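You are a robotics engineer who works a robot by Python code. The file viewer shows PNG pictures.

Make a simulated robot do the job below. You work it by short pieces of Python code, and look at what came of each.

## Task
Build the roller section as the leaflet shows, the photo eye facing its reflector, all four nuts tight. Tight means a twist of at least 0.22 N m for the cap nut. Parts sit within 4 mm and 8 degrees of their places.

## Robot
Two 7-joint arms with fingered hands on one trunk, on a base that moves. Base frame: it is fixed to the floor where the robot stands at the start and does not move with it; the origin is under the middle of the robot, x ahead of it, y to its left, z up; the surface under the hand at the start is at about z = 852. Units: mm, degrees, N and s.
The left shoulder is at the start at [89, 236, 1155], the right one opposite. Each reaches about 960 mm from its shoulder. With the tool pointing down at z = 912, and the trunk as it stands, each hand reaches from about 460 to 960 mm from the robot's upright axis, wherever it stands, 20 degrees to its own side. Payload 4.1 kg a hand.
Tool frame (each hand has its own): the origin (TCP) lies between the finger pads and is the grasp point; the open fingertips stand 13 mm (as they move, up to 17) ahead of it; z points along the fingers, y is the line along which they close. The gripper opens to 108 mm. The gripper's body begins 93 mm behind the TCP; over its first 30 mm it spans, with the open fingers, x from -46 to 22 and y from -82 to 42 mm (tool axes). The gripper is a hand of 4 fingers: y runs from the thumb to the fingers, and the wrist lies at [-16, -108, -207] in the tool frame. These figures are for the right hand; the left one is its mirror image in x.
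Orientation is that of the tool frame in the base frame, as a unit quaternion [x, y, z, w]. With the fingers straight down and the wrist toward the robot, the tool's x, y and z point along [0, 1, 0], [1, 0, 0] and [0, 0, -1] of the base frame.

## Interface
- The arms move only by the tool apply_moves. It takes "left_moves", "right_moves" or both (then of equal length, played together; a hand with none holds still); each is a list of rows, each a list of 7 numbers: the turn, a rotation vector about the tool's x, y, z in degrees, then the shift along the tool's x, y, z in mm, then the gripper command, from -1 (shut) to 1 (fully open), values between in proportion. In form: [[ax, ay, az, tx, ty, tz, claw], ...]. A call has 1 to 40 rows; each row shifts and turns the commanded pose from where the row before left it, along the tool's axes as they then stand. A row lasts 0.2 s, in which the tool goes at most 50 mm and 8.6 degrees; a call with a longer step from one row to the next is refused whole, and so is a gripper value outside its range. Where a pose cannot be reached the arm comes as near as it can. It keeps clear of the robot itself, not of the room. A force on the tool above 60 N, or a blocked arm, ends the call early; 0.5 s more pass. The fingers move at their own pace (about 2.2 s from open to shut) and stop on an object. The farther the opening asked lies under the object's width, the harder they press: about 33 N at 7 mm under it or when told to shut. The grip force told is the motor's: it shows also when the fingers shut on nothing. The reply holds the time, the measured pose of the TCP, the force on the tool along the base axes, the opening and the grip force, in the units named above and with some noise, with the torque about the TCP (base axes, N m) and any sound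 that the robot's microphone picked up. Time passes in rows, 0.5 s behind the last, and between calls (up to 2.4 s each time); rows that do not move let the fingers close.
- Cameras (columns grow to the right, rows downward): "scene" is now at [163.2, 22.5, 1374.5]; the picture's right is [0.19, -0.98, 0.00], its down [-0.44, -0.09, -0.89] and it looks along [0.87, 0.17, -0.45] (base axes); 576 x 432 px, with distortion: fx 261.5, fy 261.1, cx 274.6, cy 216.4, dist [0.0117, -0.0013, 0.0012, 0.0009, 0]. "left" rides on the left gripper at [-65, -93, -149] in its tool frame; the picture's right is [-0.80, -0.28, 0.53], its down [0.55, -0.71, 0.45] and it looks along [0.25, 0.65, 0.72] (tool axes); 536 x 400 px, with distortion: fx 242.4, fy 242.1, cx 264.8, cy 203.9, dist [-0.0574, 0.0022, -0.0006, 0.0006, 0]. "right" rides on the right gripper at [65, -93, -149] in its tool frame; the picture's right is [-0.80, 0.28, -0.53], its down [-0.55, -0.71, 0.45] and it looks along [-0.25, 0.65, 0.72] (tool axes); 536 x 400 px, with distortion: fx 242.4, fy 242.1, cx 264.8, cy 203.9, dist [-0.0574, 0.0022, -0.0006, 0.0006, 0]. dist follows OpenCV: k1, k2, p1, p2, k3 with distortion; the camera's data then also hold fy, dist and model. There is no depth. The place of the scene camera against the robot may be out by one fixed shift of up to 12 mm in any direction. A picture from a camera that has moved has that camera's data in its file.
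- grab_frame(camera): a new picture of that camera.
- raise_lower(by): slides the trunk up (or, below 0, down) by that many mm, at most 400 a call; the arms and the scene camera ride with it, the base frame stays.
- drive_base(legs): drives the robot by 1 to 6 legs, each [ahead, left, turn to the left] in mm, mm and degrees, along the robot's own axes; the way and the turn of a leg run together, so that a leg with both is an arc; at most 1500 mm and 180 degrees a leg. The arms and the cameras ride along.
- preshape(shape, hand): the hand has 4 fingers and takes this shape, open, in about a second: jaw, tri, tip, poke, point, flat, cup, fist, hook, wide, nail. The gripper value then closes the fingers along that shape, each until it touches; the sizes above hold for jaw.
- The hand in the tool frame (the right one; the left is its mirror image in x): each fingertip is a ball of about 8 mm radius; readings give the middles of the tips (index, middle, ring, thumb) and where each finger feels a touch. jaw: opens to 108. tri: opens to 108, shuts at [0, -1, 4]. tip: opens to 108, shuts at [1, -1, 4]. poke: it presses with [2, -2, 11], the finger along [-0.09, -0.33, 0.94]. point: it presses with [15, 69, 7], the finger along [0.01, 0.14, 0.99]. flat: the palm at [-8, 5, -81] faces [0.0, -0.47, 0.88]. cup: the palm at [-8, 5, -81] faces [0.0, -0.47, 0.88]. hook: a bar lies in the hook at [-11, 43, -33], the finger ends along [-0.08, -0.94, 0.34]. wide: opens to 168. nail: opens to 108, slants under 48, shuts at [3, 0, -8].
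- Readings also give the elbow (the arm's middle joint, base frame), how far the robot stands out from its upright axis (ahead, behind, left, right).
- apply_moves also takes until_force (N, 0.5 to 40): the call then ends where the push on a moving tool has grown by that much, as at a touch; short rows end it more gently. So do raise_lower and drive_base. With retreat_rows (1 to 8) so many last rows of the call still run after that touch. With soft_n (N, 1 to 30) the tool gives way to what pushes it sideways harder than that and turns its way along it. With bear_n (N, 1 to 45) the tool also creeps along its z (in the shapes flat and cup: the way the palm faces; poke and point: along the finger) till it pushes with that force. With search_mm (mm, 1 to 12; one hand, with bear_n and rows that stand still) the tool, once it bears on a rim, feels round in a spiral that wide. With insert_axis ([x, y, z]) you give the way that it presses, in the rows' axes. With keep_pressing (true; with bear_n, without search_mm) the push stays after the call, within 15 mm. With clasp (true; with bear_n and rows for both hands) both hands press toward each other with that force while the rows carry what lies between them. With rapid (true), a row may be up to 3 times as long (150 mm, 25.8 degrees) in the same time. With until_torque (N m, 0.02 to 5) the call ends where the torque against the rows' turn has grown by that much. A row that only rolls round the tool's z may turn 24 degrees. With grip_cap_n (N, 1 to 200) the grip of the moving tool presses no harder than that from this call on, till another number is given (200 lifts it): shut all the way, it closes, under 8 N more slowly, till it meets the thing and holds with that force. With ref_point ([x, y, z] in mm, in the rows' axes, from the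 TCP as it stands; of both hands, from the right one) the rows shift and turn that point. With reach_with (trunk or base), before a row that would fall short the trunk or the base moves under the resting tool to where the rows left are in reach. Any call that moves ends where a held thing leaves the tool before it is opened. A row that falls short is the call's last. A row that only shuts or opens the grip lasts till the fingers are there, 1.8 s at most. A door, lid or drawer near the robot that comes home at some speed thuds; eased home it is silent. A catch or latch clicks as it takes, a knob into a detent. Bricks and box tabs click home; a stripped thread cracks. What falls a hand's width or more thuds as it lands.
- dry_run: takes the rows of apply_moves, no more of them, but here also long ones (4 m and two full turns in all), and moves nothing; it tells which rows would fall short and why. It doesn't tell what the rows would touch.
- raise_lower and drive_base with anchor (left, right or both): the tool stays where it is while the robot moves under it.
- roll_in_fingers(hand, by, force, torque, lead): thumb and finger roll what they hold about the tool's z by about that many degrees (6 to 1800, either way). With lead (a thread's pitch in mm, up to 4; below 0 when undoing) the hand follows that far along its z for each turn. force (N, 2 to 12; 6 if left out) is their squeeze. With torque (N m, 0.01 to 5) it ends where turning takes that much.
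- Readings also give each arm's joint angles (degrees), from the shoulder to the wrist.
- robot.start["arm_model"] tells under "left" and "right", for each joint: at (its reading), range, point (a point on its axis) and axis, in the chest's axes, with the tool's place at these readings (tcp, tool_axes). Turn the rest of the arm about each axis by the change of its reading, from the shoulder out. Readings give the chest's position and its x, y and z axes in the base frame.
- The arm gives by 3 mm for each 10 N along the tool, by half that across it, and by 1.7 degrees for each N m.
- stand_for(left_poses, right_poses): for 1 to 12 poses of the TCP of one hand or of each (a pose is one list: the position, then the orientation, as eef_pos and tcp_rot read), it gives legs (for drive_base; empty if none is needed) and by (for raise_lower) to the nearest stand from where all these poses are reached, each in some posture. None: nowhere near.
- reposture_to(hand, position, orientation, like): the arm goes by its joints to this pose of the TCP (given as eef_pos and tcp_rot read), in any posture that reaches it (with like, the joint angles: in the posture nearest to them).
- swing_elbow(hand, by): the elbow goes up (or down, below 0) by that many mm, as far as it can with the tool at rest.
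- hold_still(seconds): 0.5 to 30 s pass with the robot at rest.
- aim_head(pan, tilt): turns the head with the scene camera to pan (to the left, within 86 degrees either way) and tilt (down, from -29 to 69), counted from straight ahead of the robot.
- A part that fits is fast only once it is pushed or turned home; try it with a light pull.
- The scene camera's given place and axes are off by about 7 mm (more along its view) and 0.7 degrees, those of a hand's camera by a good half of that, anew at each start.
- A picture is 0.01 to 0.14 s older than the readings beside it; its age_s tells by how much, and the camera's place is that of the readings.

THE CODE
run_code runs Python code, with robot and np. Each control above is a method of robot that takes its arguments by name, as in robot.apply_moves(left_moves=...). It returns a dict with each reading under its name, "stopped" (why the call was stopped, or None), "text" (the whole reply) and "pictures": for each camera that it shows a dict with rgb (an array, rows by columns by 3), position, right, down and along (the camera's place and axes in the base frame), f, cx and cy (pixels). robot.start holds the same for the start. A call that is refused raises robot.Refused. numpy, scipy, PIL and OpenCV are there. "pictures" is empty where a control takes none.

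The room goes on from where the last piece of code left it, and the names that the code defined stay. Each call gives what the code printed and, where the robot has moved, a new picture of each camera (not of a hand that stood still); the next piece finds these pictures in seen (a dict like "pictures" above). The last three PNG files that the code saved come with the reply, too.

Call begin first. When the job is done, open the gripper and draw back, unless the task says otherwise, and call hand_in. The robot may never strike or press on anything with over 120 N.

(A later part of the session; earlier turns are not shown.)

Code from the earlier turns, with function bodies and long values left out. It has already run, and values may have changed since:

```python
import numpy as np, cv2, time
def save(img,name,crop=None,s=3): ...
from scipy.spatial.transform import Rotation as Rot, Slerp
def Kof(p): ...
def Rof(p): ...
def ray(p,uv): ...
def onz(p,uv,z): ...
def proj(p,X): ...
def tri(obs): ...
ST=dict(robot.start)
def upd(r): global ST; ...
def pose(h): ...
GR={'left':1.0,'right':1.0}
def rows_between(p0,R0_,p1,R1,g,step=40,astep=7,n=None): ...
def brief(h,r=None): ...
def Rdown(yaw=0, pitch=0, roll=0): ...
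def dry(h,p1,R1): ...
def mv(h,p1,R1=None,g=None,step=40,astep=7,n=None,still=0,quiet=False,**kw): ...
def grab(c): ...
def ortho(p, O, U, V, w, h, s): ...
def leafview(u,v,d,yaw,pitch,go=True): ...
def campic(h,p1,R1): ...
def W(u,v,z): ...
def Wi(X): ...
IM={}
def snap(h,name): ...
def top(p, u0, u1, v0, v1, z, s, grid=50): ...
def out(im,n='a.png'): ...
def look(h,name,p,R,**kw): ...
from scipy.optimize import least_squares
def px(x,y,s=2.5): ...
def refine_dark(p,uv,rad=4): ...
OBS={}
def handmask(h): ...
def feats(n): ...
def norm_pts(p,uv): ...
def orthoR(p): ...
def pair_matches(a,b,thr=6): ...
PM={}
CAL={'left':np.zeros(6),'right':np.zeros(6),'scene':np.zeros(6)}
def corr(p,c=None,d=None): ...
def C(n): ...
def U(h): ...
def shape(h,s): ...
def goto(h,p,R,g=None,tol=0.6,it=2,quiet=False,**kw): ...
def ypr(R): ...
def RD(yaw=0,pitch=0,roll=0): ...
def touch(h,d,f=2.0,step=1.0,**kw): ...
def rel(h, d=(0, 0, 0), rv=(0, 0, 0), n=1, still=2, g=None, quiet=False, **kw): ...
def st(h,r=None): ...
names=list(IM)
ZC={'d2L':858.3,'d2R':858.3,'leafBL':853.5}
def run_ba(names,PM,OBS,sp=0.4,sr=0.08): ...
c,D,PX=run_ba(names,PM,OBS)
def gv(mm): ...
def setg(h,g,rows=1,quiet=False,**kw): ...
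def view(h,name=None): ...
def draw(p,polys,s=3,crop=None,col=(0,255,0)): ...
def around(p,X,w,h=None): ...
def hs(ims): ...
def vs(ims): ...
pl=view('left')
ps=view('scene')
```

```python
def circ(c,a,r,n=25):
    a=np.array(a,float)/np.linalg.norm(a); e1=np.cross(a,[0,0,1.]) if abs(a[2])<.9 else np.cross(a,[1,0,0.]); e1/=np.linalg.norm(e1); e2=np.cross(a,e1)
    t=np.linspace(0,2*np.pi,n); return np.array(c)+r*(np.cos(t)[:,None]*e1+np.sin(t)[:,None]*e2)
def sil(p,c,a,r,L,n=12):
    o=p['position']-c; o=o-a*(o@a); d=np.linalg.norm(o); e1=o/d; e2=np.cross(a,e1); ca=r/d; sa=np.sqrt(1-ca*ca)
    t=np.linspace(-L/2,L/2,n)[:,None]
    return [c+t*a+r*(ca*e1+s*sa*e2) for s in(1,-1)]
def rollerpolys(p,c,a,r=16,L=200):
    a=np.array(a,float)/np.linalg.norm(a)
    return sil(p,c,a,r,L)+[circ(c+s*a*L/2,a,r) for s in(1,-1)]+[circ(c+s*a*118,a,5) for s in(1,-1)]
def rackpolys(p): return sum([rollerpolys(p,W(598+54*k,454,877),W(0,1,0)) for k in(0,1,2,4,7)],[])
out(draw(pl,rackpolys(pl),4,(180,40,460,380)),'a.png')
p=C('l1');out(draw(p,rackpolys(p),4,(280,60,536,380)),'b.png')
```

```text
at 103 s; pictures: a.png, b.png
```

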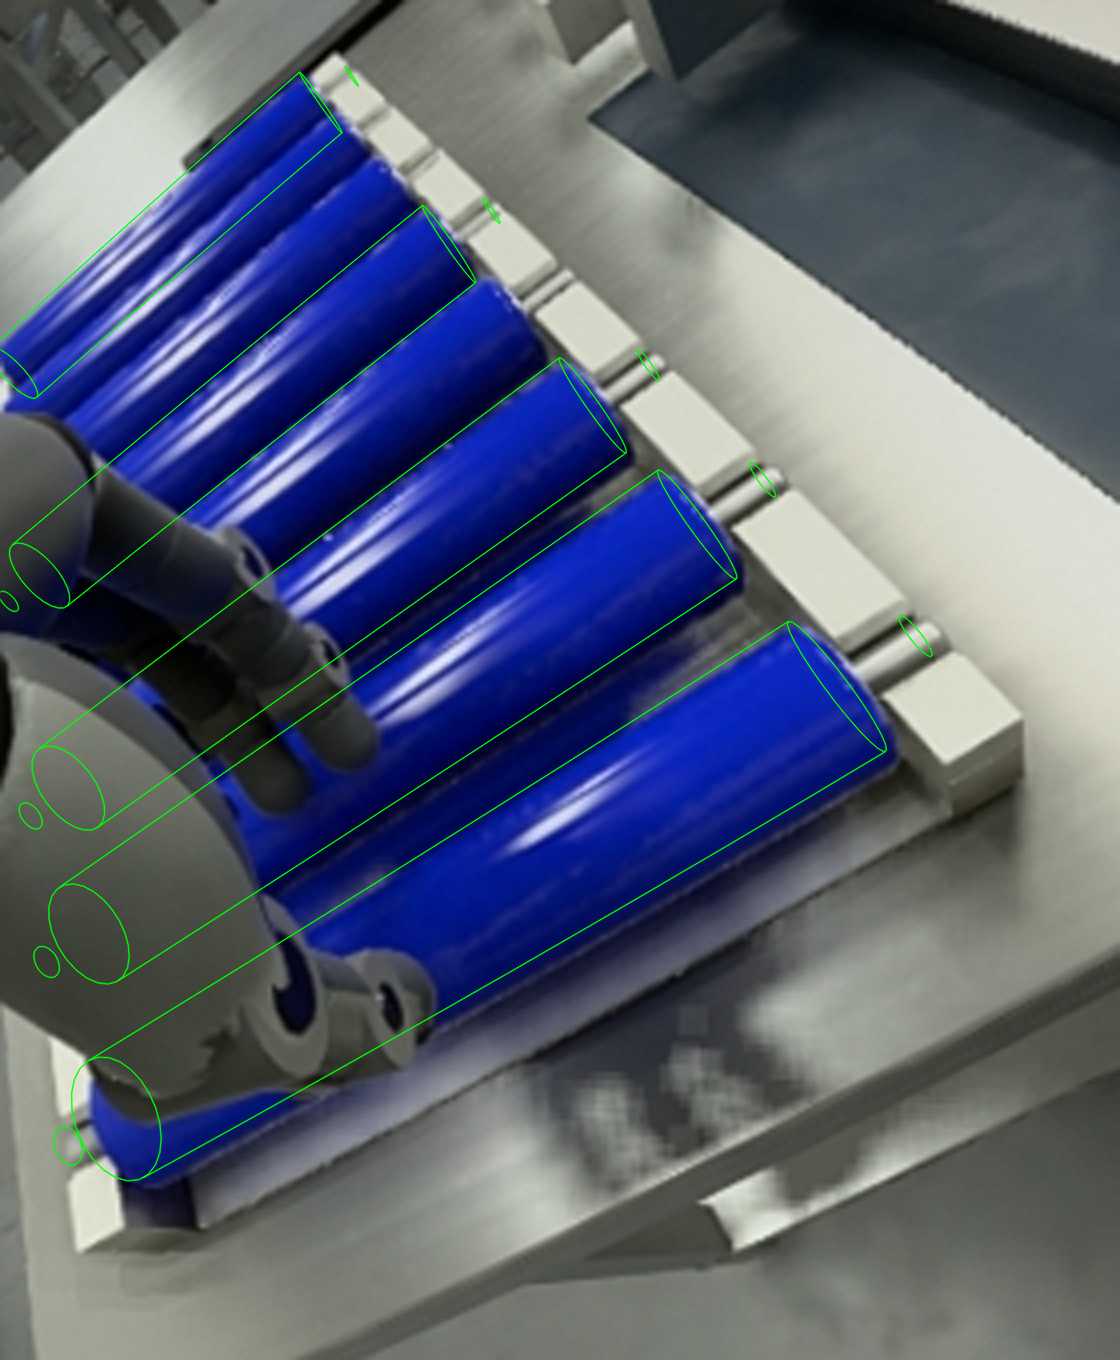

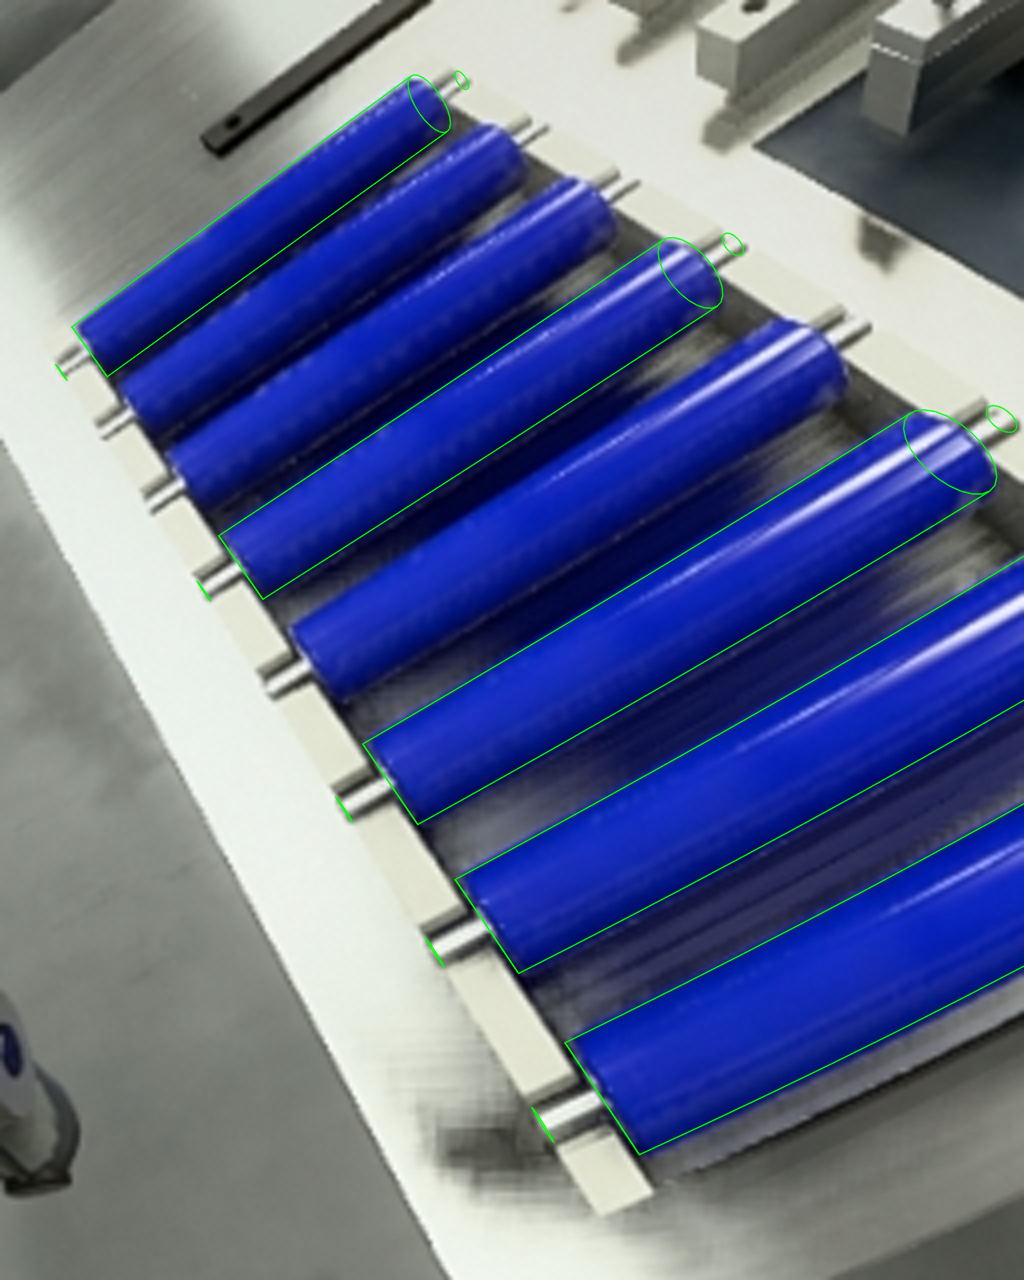

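```python
from scipy.ndimage import map_coordinates, gaussian_filter
def blueness(p):
    a=p['rgb'].astype(float); return (a[...,2]-np.maximum(a[...,0],a[...,1]))
def outline(p,c,a,r=16,L=200):
    # points on the outer outline of a cylinder, with a point slightly outside of each
    def pts(r,L):
        S=sil(p,c,a,r,L-10,24); out_=[S[0],S[1]]
        o=p['position']-c; t=o@a; o=o-a*t; d=np.linalg.norm(o); e1=o/d; e2=np.cross(a,e1); th0=np.arccos(r/d)
        for s in(1,-1):
            seen_face=(t*s>L/2)
            th=np.linspace(th0+0.5,2*np.pi-th0-0.5,9) if seen_face else np.linspace(-th0+0.4,th0-0.4,9)
            if seen_face: th=np.linspace(-th0+0.4,th0-0.4,9)
            out_.append(c+s*a*(L/2-1)+(r-0.3)*(np.cos(th)[:,None]*e1+np.sin(th)[:,None]*e2))
        return out_
    return pts(r,L)
def fit_roller(pics,c,a,fix_z=None,sr=6,verbose=True,prior=(8,8,8,3,3),axial=True):
    c0=np.array(c,float);a0=np.array(a,float)/np.linalg.norm(a)
    e1=np.cross([0,0,1.],a0);e1/=np.linalg.norm(e1);e2=np.cross(a0,e1)
    def par(x):
        a=a0+np.radians(x[3])*e1+np.radians(x[4])*e2; return c0+x[0]*a0+x[1]*e1+x[2]*e2,a/np.linalg.norm(a)
    x=np.zeros(5);B=[blueness(p) for p in pics]
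    for it in range(4):
        c,a=par(x);meas=[]
        for p,b in zip(pics,B):
            segs=outline(p,c,a);cc=proj(p,c)[0]
            for si,S in enumerate(segs):
                uv=proj(p,S);tg=np.gradient(uv,axis=0);n=np.c_[tg[:,1],-tg[:,0]];n/=np.linalg.norm(n,axis=1)[:,None]+1e-9
                ref=proj(p,c+((S-c)@a)[:,None]*a*(1 if si<2 else 0)+(0 if si<2 else 1)*(S-c-((S-c)@a)[:,None]*a))
                n*=np.sign(((uv-ref)*n).sum(1))[:,None]
                R_=sr if it<2 else 2.5
                s=np.arange(-R_-2,R_+2.01,0.25)
                for i in range(len(S)):
                    q=uv[i]+s[:,None]*n[i]
                    if q.min()<1 or q[:,0].max()>b.shape[1]-2 or q[:,1].max()>b.shape[0]-2: continue
                    if p['cam']!='scene' and p.get('occ') is not None and p['occ'][q[:,1].astype(int),q[:,0].astype(int)].any(): continue
                    pr=map_coordinates(b,[q[:,1],q[:,0]],order=1)
                    g=pr[:-8]-pr[8:]; j=np.argmax(g)
                    if g[j]<25 or j==0 or j==len(g)-1: continue
                    w=np.clip(g[max(0,j-4):j+5]-0.6*g[j],0,None); jj=(w*np.arange(max(0,j-4),max(0,j-4)+len(w))).sum()/w.sum()
                    meas.append((p,si,i,uv[i]+(s[0]+(jj+4)*0.25)*n[i],n[i]))
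        def res(x):
            c,a=par(x);cache={}
            r=[]
            for p,si,i,m,n in meas:
                if id(p) not in cache: cache[id(p)]=[proj(p,S) for S in outline(p,c,a)]
                r.append((cache[id(p)][si][i]-m)@n)
            return np.r_[np.array(r)/0.4,x/np.array(prior)]
        s=least_squares(res,x,loss='cauchy',f_scale=2.0 if it<2 else 1.0);x=s.x
    c,a=par(x);r=res(x)[:-5]*0.4
    if verbose: print('roller c',Wi(c),'yaw',round(np.degrees(np.arctan2(*Wi(a)[[1,0]])),2),'tilt',round(np.degrees(np.arcsin(a[2])),2),'n',len(r),'inl',(abs(r)<0.7).sum(),'ends',[sum(1 for m,e in zip(meas,r) if m[1]==k and abs(e)<0.7) for k in range(4)])
    return c,a
upd(robot.hold_still(seconds=0.5));pl=view('left')
for k in (0,1,2):
    for p in(pl,C('l1'),C('l2')):
        c,a=fit_roller([p],W(598+54*k,453,877),W(0,1,0),prior=(8,8,0.1,3,0.05))
```

```text
roller c [596.7 451.6 877. ] yaw 90.21 tilt -0.01 n 45 inl 29 ends [16, 4, 2, 7]
roller c [598.4 453.9 877. ] yaw 89.87 tilt 0.0 n 37 inl 23 ends [16, 0, 7, 0]
roller c [599.3 451.7 877. ] yaw 89.76 tilt -0.01 n 47 inl 35 ends [24, 0, 2, 9]
roller c [650.9 451.6 877. ] yaw 89.51 tilt 0.0 n 23 inl 20 ends [12, 0, 0, 8]
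roller c [651.7 453.8 877. ] yaw 90.34 tilt 0.0 n 49 inl 32 ends [10, 16, 6, 0]
roller c [652.1 451.7 877. ] yaw 89.91 tilt -0.02 n 55 inl 43 ends [5, 20, 9, 9]
roller c [704.1 451.7 877. ] yaw 89.63 tilt 0.0 n 25 inl 21 ends [14, 0, 0, 7]
roller c [706.2 453.7 877. ] yaw 89.81 tilt -0.0 n 61 inl 46 ends [24, 7, 8, 7]
roller c [706.3 451.8 877. ] yaw 89.53 tilt -0.0 n 49 inl 40 ends [9, 16, 6, 9]
at 103 s; pictures: scene
```

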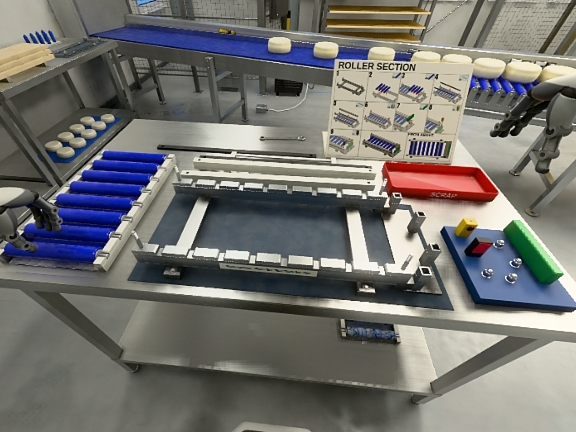

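```python
goto('left',W(596.5,449,910),RD(0))
r=mv('left',W(596.5,449,877),RD(0),step=4,quiet=True,until_force=4); st('left',r)
if not r['stopped']:
    r=setg('left',-1,rows=2,grip_cap_n=20)
    print(r['text'])
pl=view('left');ps=view('scene')
out(hs([draw(pl,[],3,(180,100,536,400)),draw(ps,[],6,(0,130,150,290))]))
```

```text
L t 105.1 uvz [595.5 449.7 909.2] ypr [0.06, -0.16, 0.01] F [ 0.7  0.1 -0.6] T [-0.01, -0.01, 0.01] gap 37.8 gf 0.0  
L t 107.2 uvz [595.8 448.  890.8] ypr [0.06, -0.16, 0.01] F [ 0.3  0.7 -0.4] T [-0.01, 0.02, -0.02] gap 38.3 gf 0.0 STOP stopped in row 8 (left hand): the force on the tool changed by as much as was asked; the commanded pose now lies on the row's line, as far along as the tool got
at 107 s; pictures: scene, left, a.png
```

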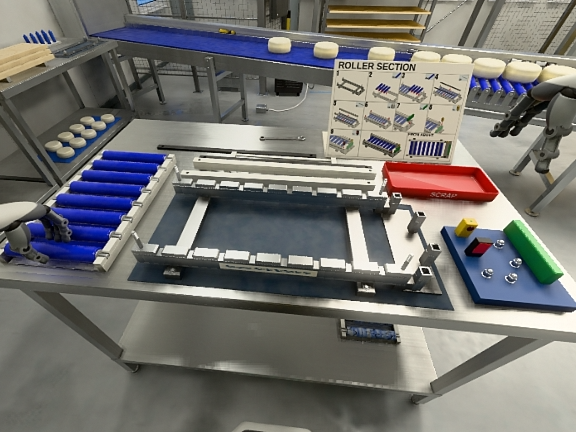

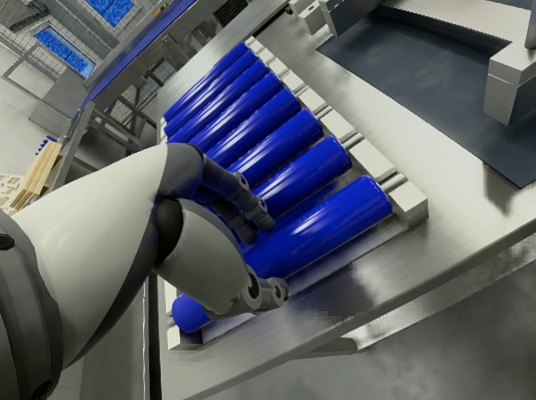

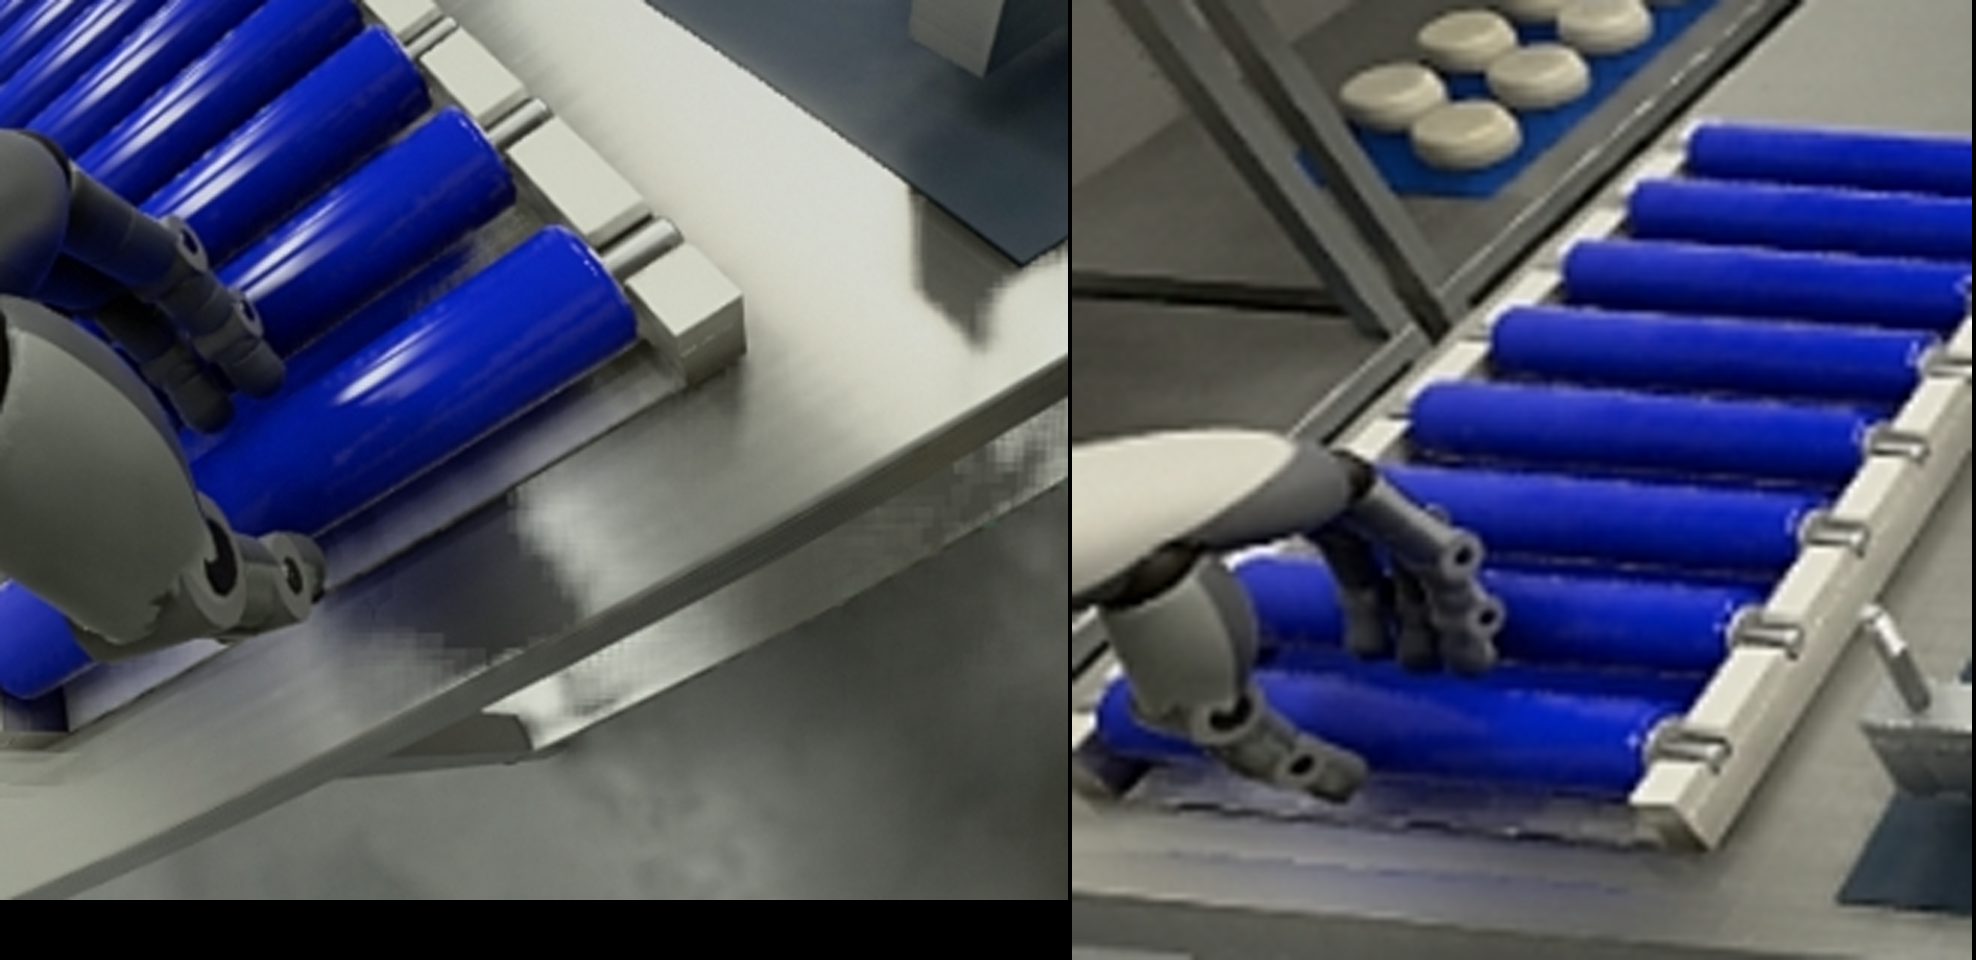

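```python
for i in range(3):
    r=rel('left',(0,0,-1.5),still=3); print(ST['left_fingertips'])
    if ST['left_wrist_force'][2]>4: break
c,a=fit_roller([view('left')],W(597,452,877),W(0,1,0),prior=(8,8,0.1,3,0.05))
```

```text
L t 108.0 uvz [595.7 449.3 889.1] ypr [0.06, -0.07, 0.09] F [-0.  -0.1  1.4] T [0.01, -0.09, -0.02] gap 38.3 gf 0.1  ['left_mean force: [-0.62, -0.09, 1.24]', 'left_touch: [-, [9.7, 47.1, -0.6], -, -]']
[[-9.1, 26.7, 4.4], [10.0, 26.6, 4.1], [26.8, 28.5, 0.6], [2.3, -27.4, 2.9]]
L t 109.1 uvz [595.  448.6 887.9] ypr [-0.03, 0.32, -0.02] F [-3.   0.6  3.3] T [0.06, -0.14, 0.0] gap 37.4 gf 0.1  ['left_mean force: [-2.19, 0.19, 3.18]', 'left_touch: [-, [9.5, 47.2, -0.4], -, -]']
[[-9.1, 26.7, 4.4], [9.2, 26.1, 3.1], [26.8, 28.5, 0.6], [2.3, -27.4, 2.9]]
L t 109.9 uvz [595.  448.3 887.7] ypr [-0.1, 0.34, 0.14] F [-4.1 -0.2  4.7] T [0.03, -0.23, 0.07] gap 37.6 gf 0.0  ['left_mean force: [-3.56, -0.48, 4.63]', 'left_touch: [-, [8.8, 46.3, -1.2], -, -]']
[[-9.1, 26.7, 4.4], [9.9, 26.4, 3.4], [26.8, 28.5, 0.6], [2.3, -27.4, 2.9]]
roller c [597.5 452.  877. ] yaw 90.02 tilt -0.02 n 42 inl 23 ends [11, 2, 3, 7]
at 110 s; pictures: scene
```

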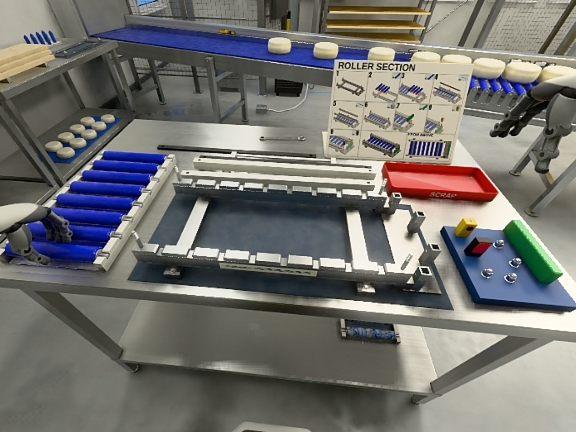

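```python
rel('left',(0,0,120),n=4)
mv('left',W(680,150,1150),RD(-45,10),quiet=True)
Rv=Rot.from_rotvec(np.radians(W(0,-20,0)))*RD(-90,25)
Rv=Rot.from_rotvec(np.radians(W(0,20,0)))*RD(-90,25)
print(Wi(Rv.as_matrix()[:,0]))
r=dry('left',W(600,-20,1200),Rv)
print(Wi(C('s1')['position']))
```

```text
L t 111.5 uvz [ 596.   449.3 1006.7] ypr [-0.1, -0.0, 0.0] F [0.2 0.5 0.2] T [-0.01, 0.04, -0.03] gap 38.4 gf 0.0  ['left_mean force: [-0.05, -0.23, 0.47]']
[ 0.9  0.  -0.3]
every row is in reach
left fingertips at the last pose, as now bent (base frame): [[593.0, 44.0, 1212.0], [610.0, 47.0, 1205.0], [627.0, 50.0, 1203.0], [588.0, 94.0, 1187.0]]
[ 292.2  -52.3 1344.6]
at 114 s; pictures: scene, left
```

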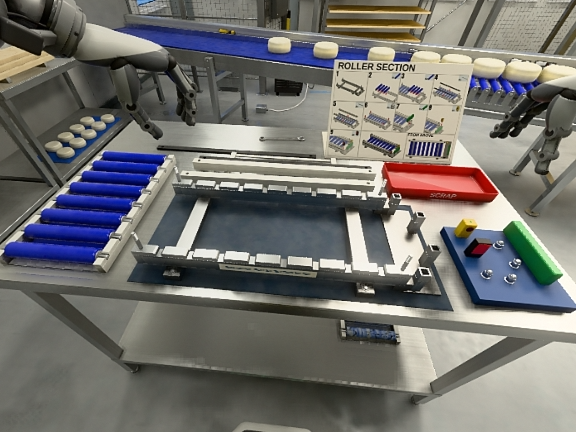

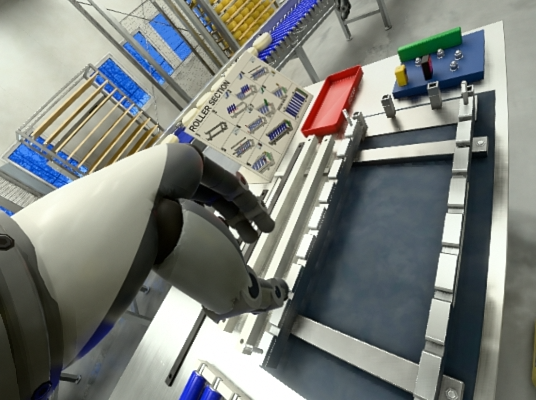

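```python
goto('left',W(560,-50,1240),Rv)
def side(h,p,x=0,label=''):
    t,R=pose(h); ex,ey,ez=R.as_matrix().T
    s=3.0
    im=ortho(p,t+x*ex-90*ey-90*ez,ey,ez,180,120,s).copy()
    for y in range(-80,81,20):
        for z in range(-80,21,20): cv2.drawMarker(im,(int((y+90)*s),int((z+90)*s)),(0,255,0) if (y or z) else (255,0,0),cv2.MARKER_CROSS,6,1)
    for f in ST[h+'_fingertips']: cv2.circle(im,(int((f[1]+90)*s),int((f[2]+90)*s)),int(8*s),(255,255,0),1)
    cv2.putText(im,label+' gap %.0f'%ST[h+'_finger_gap'],(5,20),0,0.7,(255,0,255),2)
    return im
ims=[]
for sh,gaps in(('jaw',(38,20)),('tip',(38,20)),('nail',(38,20))):
    if sh!='jaw': shape('left',sh)
    for g in gaps:
        setg('left',gv(g),rows=3,quiet=True); print(sh,g,ST['left_finger_gap'],ST['left_fingertips'])
        ims.append(side('left',view('scene'),-5,sh))
out(vs([hs(ims[0::2]),hs(ims[1::2])]))
```

```text
L t 118.4 uvz [ 560.3  -49.  1241.3] ypr [-81.02, 23.38, -21.76] F [-0.1  0.2 -0.6] T [-0.01, 0.02, -0.02] gap 38.4 gf 0.0  
jaw 38 38.0 [[-9.1, 26.7, 4.4], [9.9, 26.9, 4.0], [26.8, 28.5, 0.6], [2.3, -27.4, 2.9]]
jaw 20 19.0 [[-7.9, 14.7, 4.3], [10.2, 15.7, 4.8], [26.5, 18.5, 0.7], [0.1, -14.2, 2.5]]
[[-0.4, 61.1, 2.5], [10.4, -5.0, -47.0], [26.4, -7.7, -55.3], [6.8, -59.9, 1.8]] 100.9
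tip 38 36.3 [[0.0, 26.2, 3.4], [10.3, -3.9, -50.9], [27.0, -8.5, -59.7], [2.3, -26.1, 3.1]]
tip 20 21.9 [[0.6, 16.7, 4.7], [8.5, -4.3, -50.3], [26.8, -7.0, -59.8], [1.2, -19.4, 3.0]]
[[-0.6, 60.2, 2.8], [10.2, -3.9, -50.8], [26.8, -7.0, -59.8], [7.2, -60.5, 2.6]] 103.0
nail 38 38.2 [[-0.6, 27.3, -8.3], [9.4, -4.2, -51.0], [26.9, -8.0, -60.1], [1.1, -27.1, -8.4]]
nail 20 21.1 [[-1.9, 18.2, -7.9], [9.4, -4.2, -51.0], [26.9, -8.0, -60.1], [-0.9, -18.2, -9.1]]
at 130 s; pictures: scene, left, a.png
```

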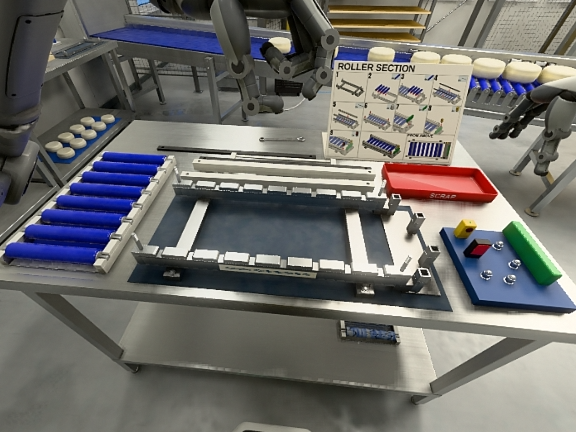

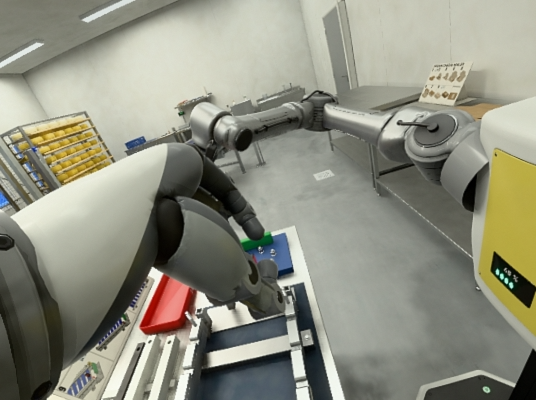

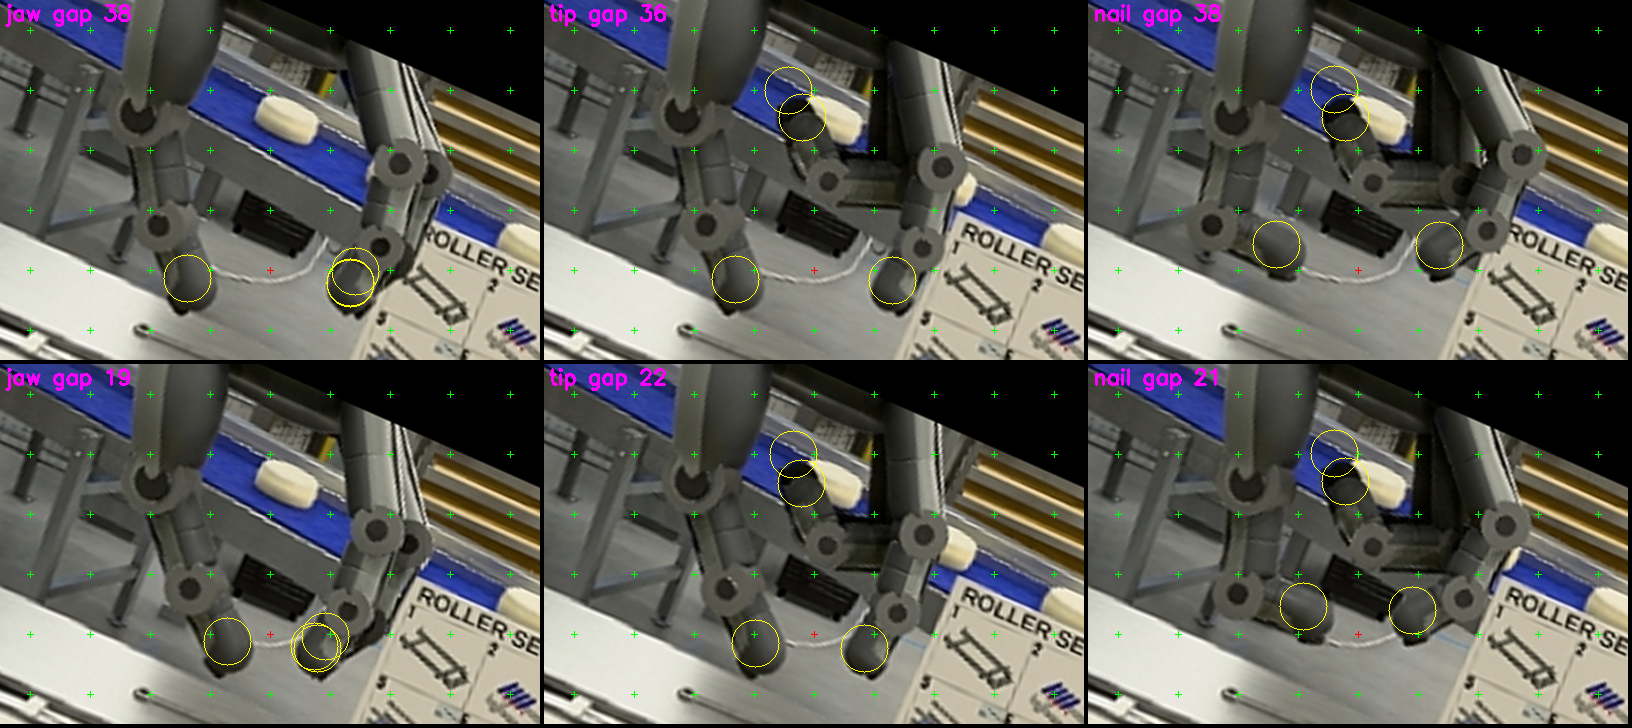

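```python
shape('left','jaw')
mv('left',W(640,200,1150),RD(-40,15),g=gv(39),quiet=True)
Rp=RD(0,20); zt=Rp.as_matrix()[:,2]
cR=W(597,449,878)
goto('left',cR-100*zt,Rp)
goto('left',cR-35*zt,Rp)
c,a=fit_roller([view('left')],W(597,452,877),W(0,1,0),prior=(8,8,0.1,3,0.05))
cR=c+W(0,-3,1)
goto('left',cR-30*zt,Rp)
r=mv('left',cR,Rp,step=3,quiet=True,until_force=4,still=1); st('left',r)
pl=view('left');ps=view('scene')
out(hs([draw(pl,[],3,(180,100,536,400)),draw(ps,[],6,(0,130,150,290))]))
```

```text
[[-7.9, 58.7, 3.4], [9.9, 56.7, 4.1], [28.8, 56.4, 1.8], [7.2, -60.3, 2.3]] 101.4
L t 138.3 uvz [564.  450.6 970.2] ypr [-0.02, 20.07, -0.22] F [ 0.3 -0.3  0.8] T [0.01, -0.0, -0.01] gap 40.2 gf 0.1  
L t 140.8 uvz [586.5 447.4 911.7] ypr [0.17, 20.14, -0.34] F [-0.1  0.1  0.4] T [-0.01, -0.01, 0.02] gap 40.2 gf 0.1  
roller c [598.1 452.5 877. ] yaw 89.79 tilt -0.01 n 34 inl 27 ends [16, 0, 4, 7]
L t 142.7 uvz [588.5 449.8 906.7] ypr [-0.03, 19.77, 0.3] F [ 0.6  0.2 -0.2] T [-0.01, -0.03, 0.02] gap 40.2 gf 0.1  
L t 145.4 uvz [598.8 449.4 877.3] ypr [-0.19, 19.91, -0.18] F [-0.7  0.1 -0.2] T [0.02, -0.03, 0.0] gap 40.2 gf 0.0
at 145 s; pictures: scene, left, a.png
```

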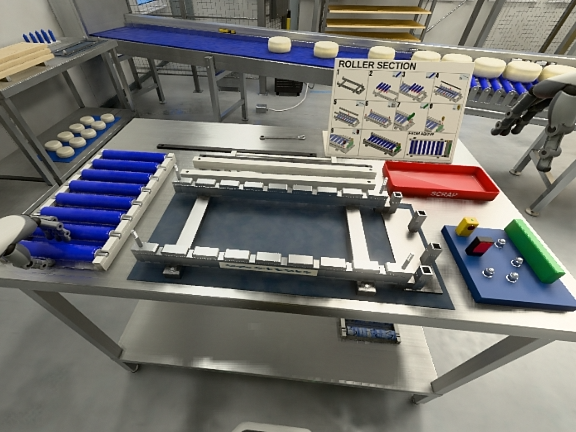

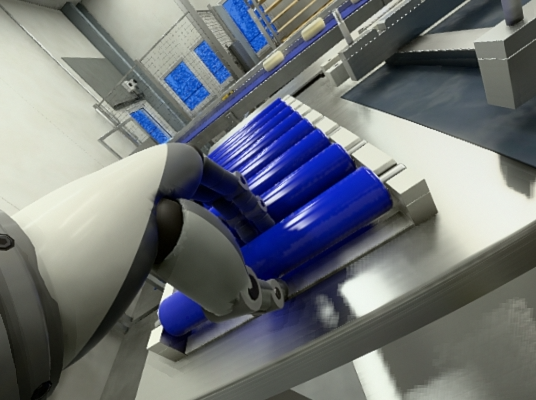

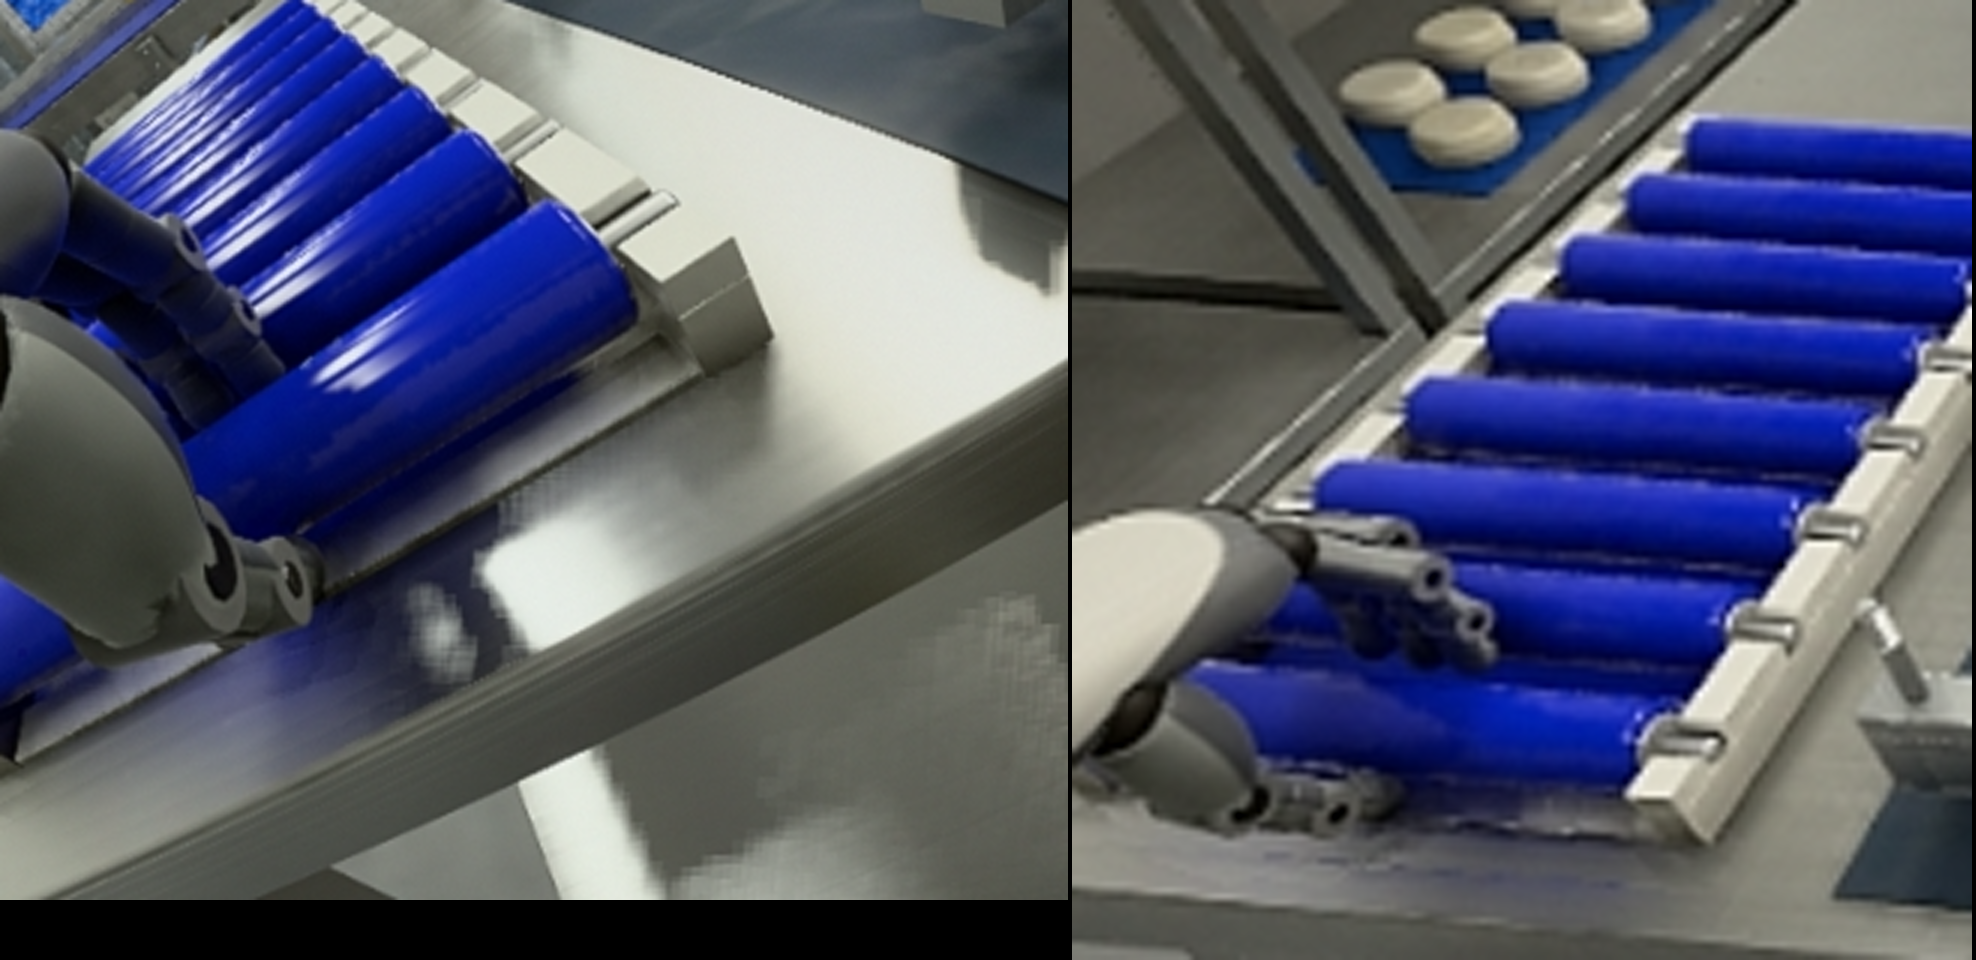

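```python
r=setg('left',-1,rows=3,grip_cap_n=20)
r=rel('left',(0,0,20),n=5)
r=rel('left',(0,0,60),n=3,still=3); print(ST['left_fingertips'])
def inhand(h,c,a):
    t,R=pose(h); return R.inv().apply(c-t),R.inv().apply(a)
pl=view('left');ps=view('scene');t,R=pose('left')
c,a=fit_roller([pl,ps],t+R.apply([3,0,0]),R.apply([1,0,0]))
print(inhand('left',c,a))
out(hs([draw(pl,rollerpolys(pl,c,a),3,(140,100,536,400)),draw(ps,rollerpolys(ps,c,a),5,(0,130,150,290))]))
```

```text
L t 146.9 uvz [599.1 449.2 877.4] ypr [-0.35, 20.08, -0.16] F [ 0.9  1.  -0.8] T [-0.0, -0.01, -0.07] gap 28.0 gf 20.0  ['left_mean force: [0.14, 0.08, 0.24]', 'left_touch: [[-8.7, 15.0, 3.6], [9.2, 14.9, 3.4], [27.5, 13.7, 0.5], [2.2, -20.4, 2.5]]']
[[-7.6, 19.9, 3.4], [10.1, 20.3, 3.9], [28.2, 20.1, -0.3], [2.1, -25.3, 2.8]]
L t 148.8 uvz [598.  448.  898.1] ypr [-0.35, 20.08, -0.16] F [ 0.2 -0.  -1.2] T [0.02, -0.01, -0.02] gap 28.0 gf 19.3  ['left_mean force: [-0.2, 0.02, -1.85]', 'left_touch: [[-8.9, 16.0, 4.0], [9.6, 14.6, 2.8], [28.2, 14.1, 1.5], [1.8, -20.3, 2.2]]']
L t 150.5 uvz [599.3 448.1 956.9] ypr [-0.35, 20.08, -0.16] F [ 0.3 -0.3 -1.4] T [-0.01, 0.0, 0.01] gap 28.0 gf 19.4  ['left_mean force: [-0.05, -0.05, -1.78]', 'left_touch: [[-9.1, 14.9, 2.4], [10.0, 14.8, 3.5], [28.2, 14.1, 1.0], [1.9, -20.3, 2.6]]']
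[[-7.6, 19.9, 3.4], [10.1, 20.3, 3.9], [28.2, 20.1, -0.3], [2.1, -25.3, 2.8]]
roller c [600.2 450.8 955.8] yaw 91.94 tilt 0.92 n 74 inl 51 ends [22, 10, 7, 12]
(array([2.7, 0.5, 1.3]), array([ 1., -0., -0.]))
at 150 s; pictures: scene, left, a.png
```

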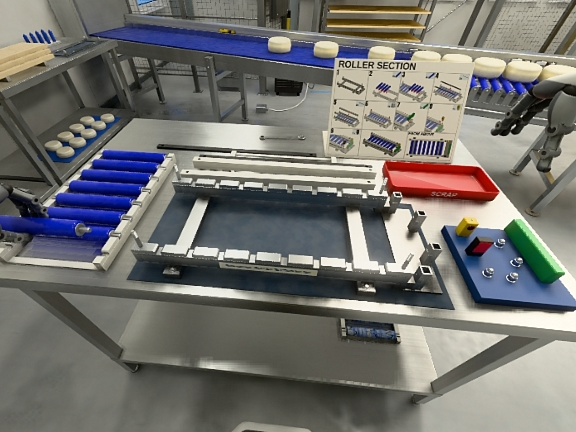

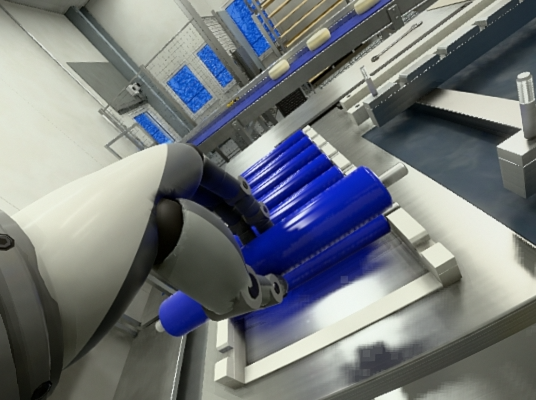

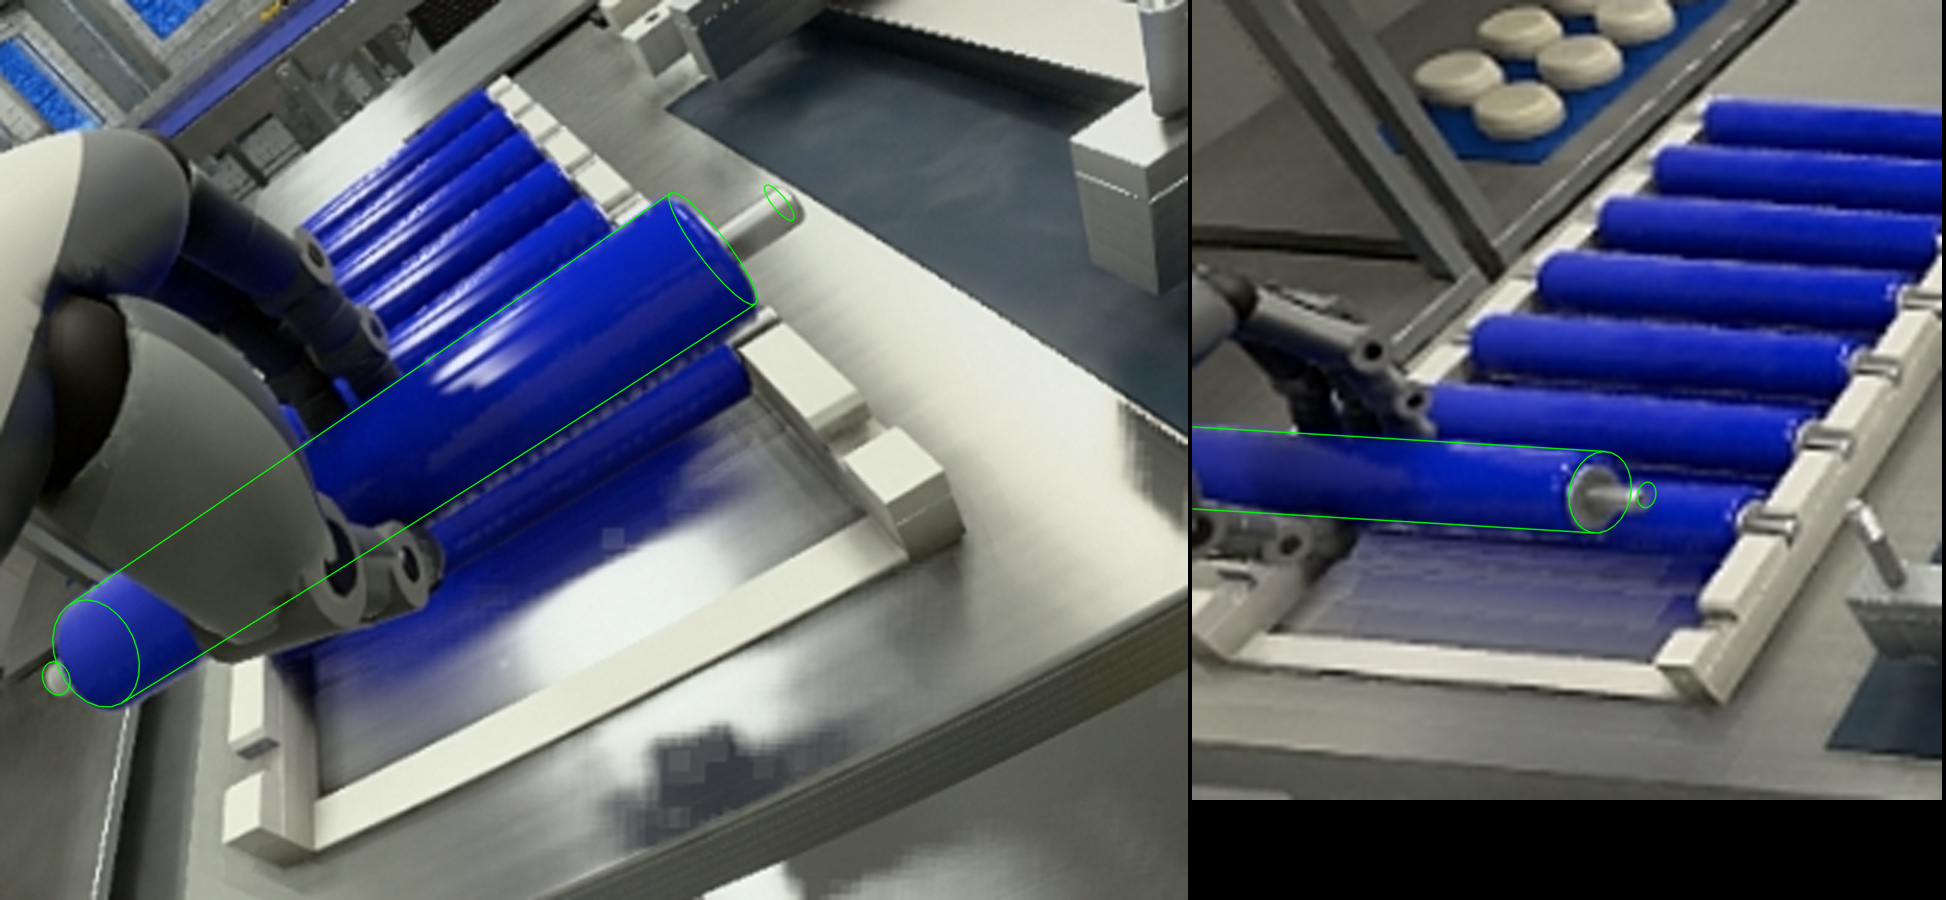

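```python
FV=-16.4; UN,UF=599.4,824.5; ZT=916.0; ZS=904.5
SLOT=[FV+224-64*k for k in range(8)]
def framepolys(off=(0,0,0)):
    Ps=[];o=np.array(off,float)
    ed=[FV+280]+sum([[s+7.5,s-7.5] for s in SLOT],[])+[FV-280]
    for u in(UN,UF):
        for a,b in zip(ed[0::2],ed[1::2]):
            Ps.append(np.array([W(*(o+q)) for q in[(u-10,a,ZT),(u+10,a,ZT),(u+10,b,ZT),(u-10,b,ZT),(u-10,a,ZT)]]))
        for v in(FV+262,FV-262):
            Ps.append(circ(W(*(o+(u,v,ZT))),[0,0,1],4));Ps.append(circ(W(*(o+(u,v,961))),[0,0,1],4))
    return Ps
rel('left',(30,0,90),n=3,still=0,quiet=True)
mv('left',W(712,230,1050),RD(-90,0),quiet=True)
goto('left',W(709,207.6,965),RD(-90,0))
pl=view('left');ps=view('scene');t,R=pose('left')
c,a=fit_roller([pl,ps],t+R.apply([3,0,0]),R.apply([1,0,0]))
ci,ai=inhand('left',c,a);print(ci,ai.round(4).tolist())
out(draw(pl,rollerpolys(pl,c,a)+framepolys(),3.3,(100,0,536,400)),'a.png')
out(draw(ps,rollerpolys(ps,c,a)+framepolys(),6,(110,130,310,290)),'b.png')
```

```text
L t 158.3 uvz [709.4 208.5 964.2] ypr [-89.87, 0.11, -0.01] F [-0.5 -0.1 -2.5] T [-0.01, -0.01, 0.01] gap 28.1 gf 20.6  ['left_touch: [[-7.9, 14.1, 3.4], [10.1, 13.6, 3.4], [26.7, 14.4, 1.0], [1.9, -20.5, 2.4]]']
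roller c [712.1 210.2 963.1] yaw 1.59 tilt -1.11 n 85 inl 62 ends [22, 18, 8, 14]
[ 2.7 -1.7  1.1] [0.9995, -0.0255, 0.0192]
at 158 s; pictures: scene, left, a.png, b.png
```

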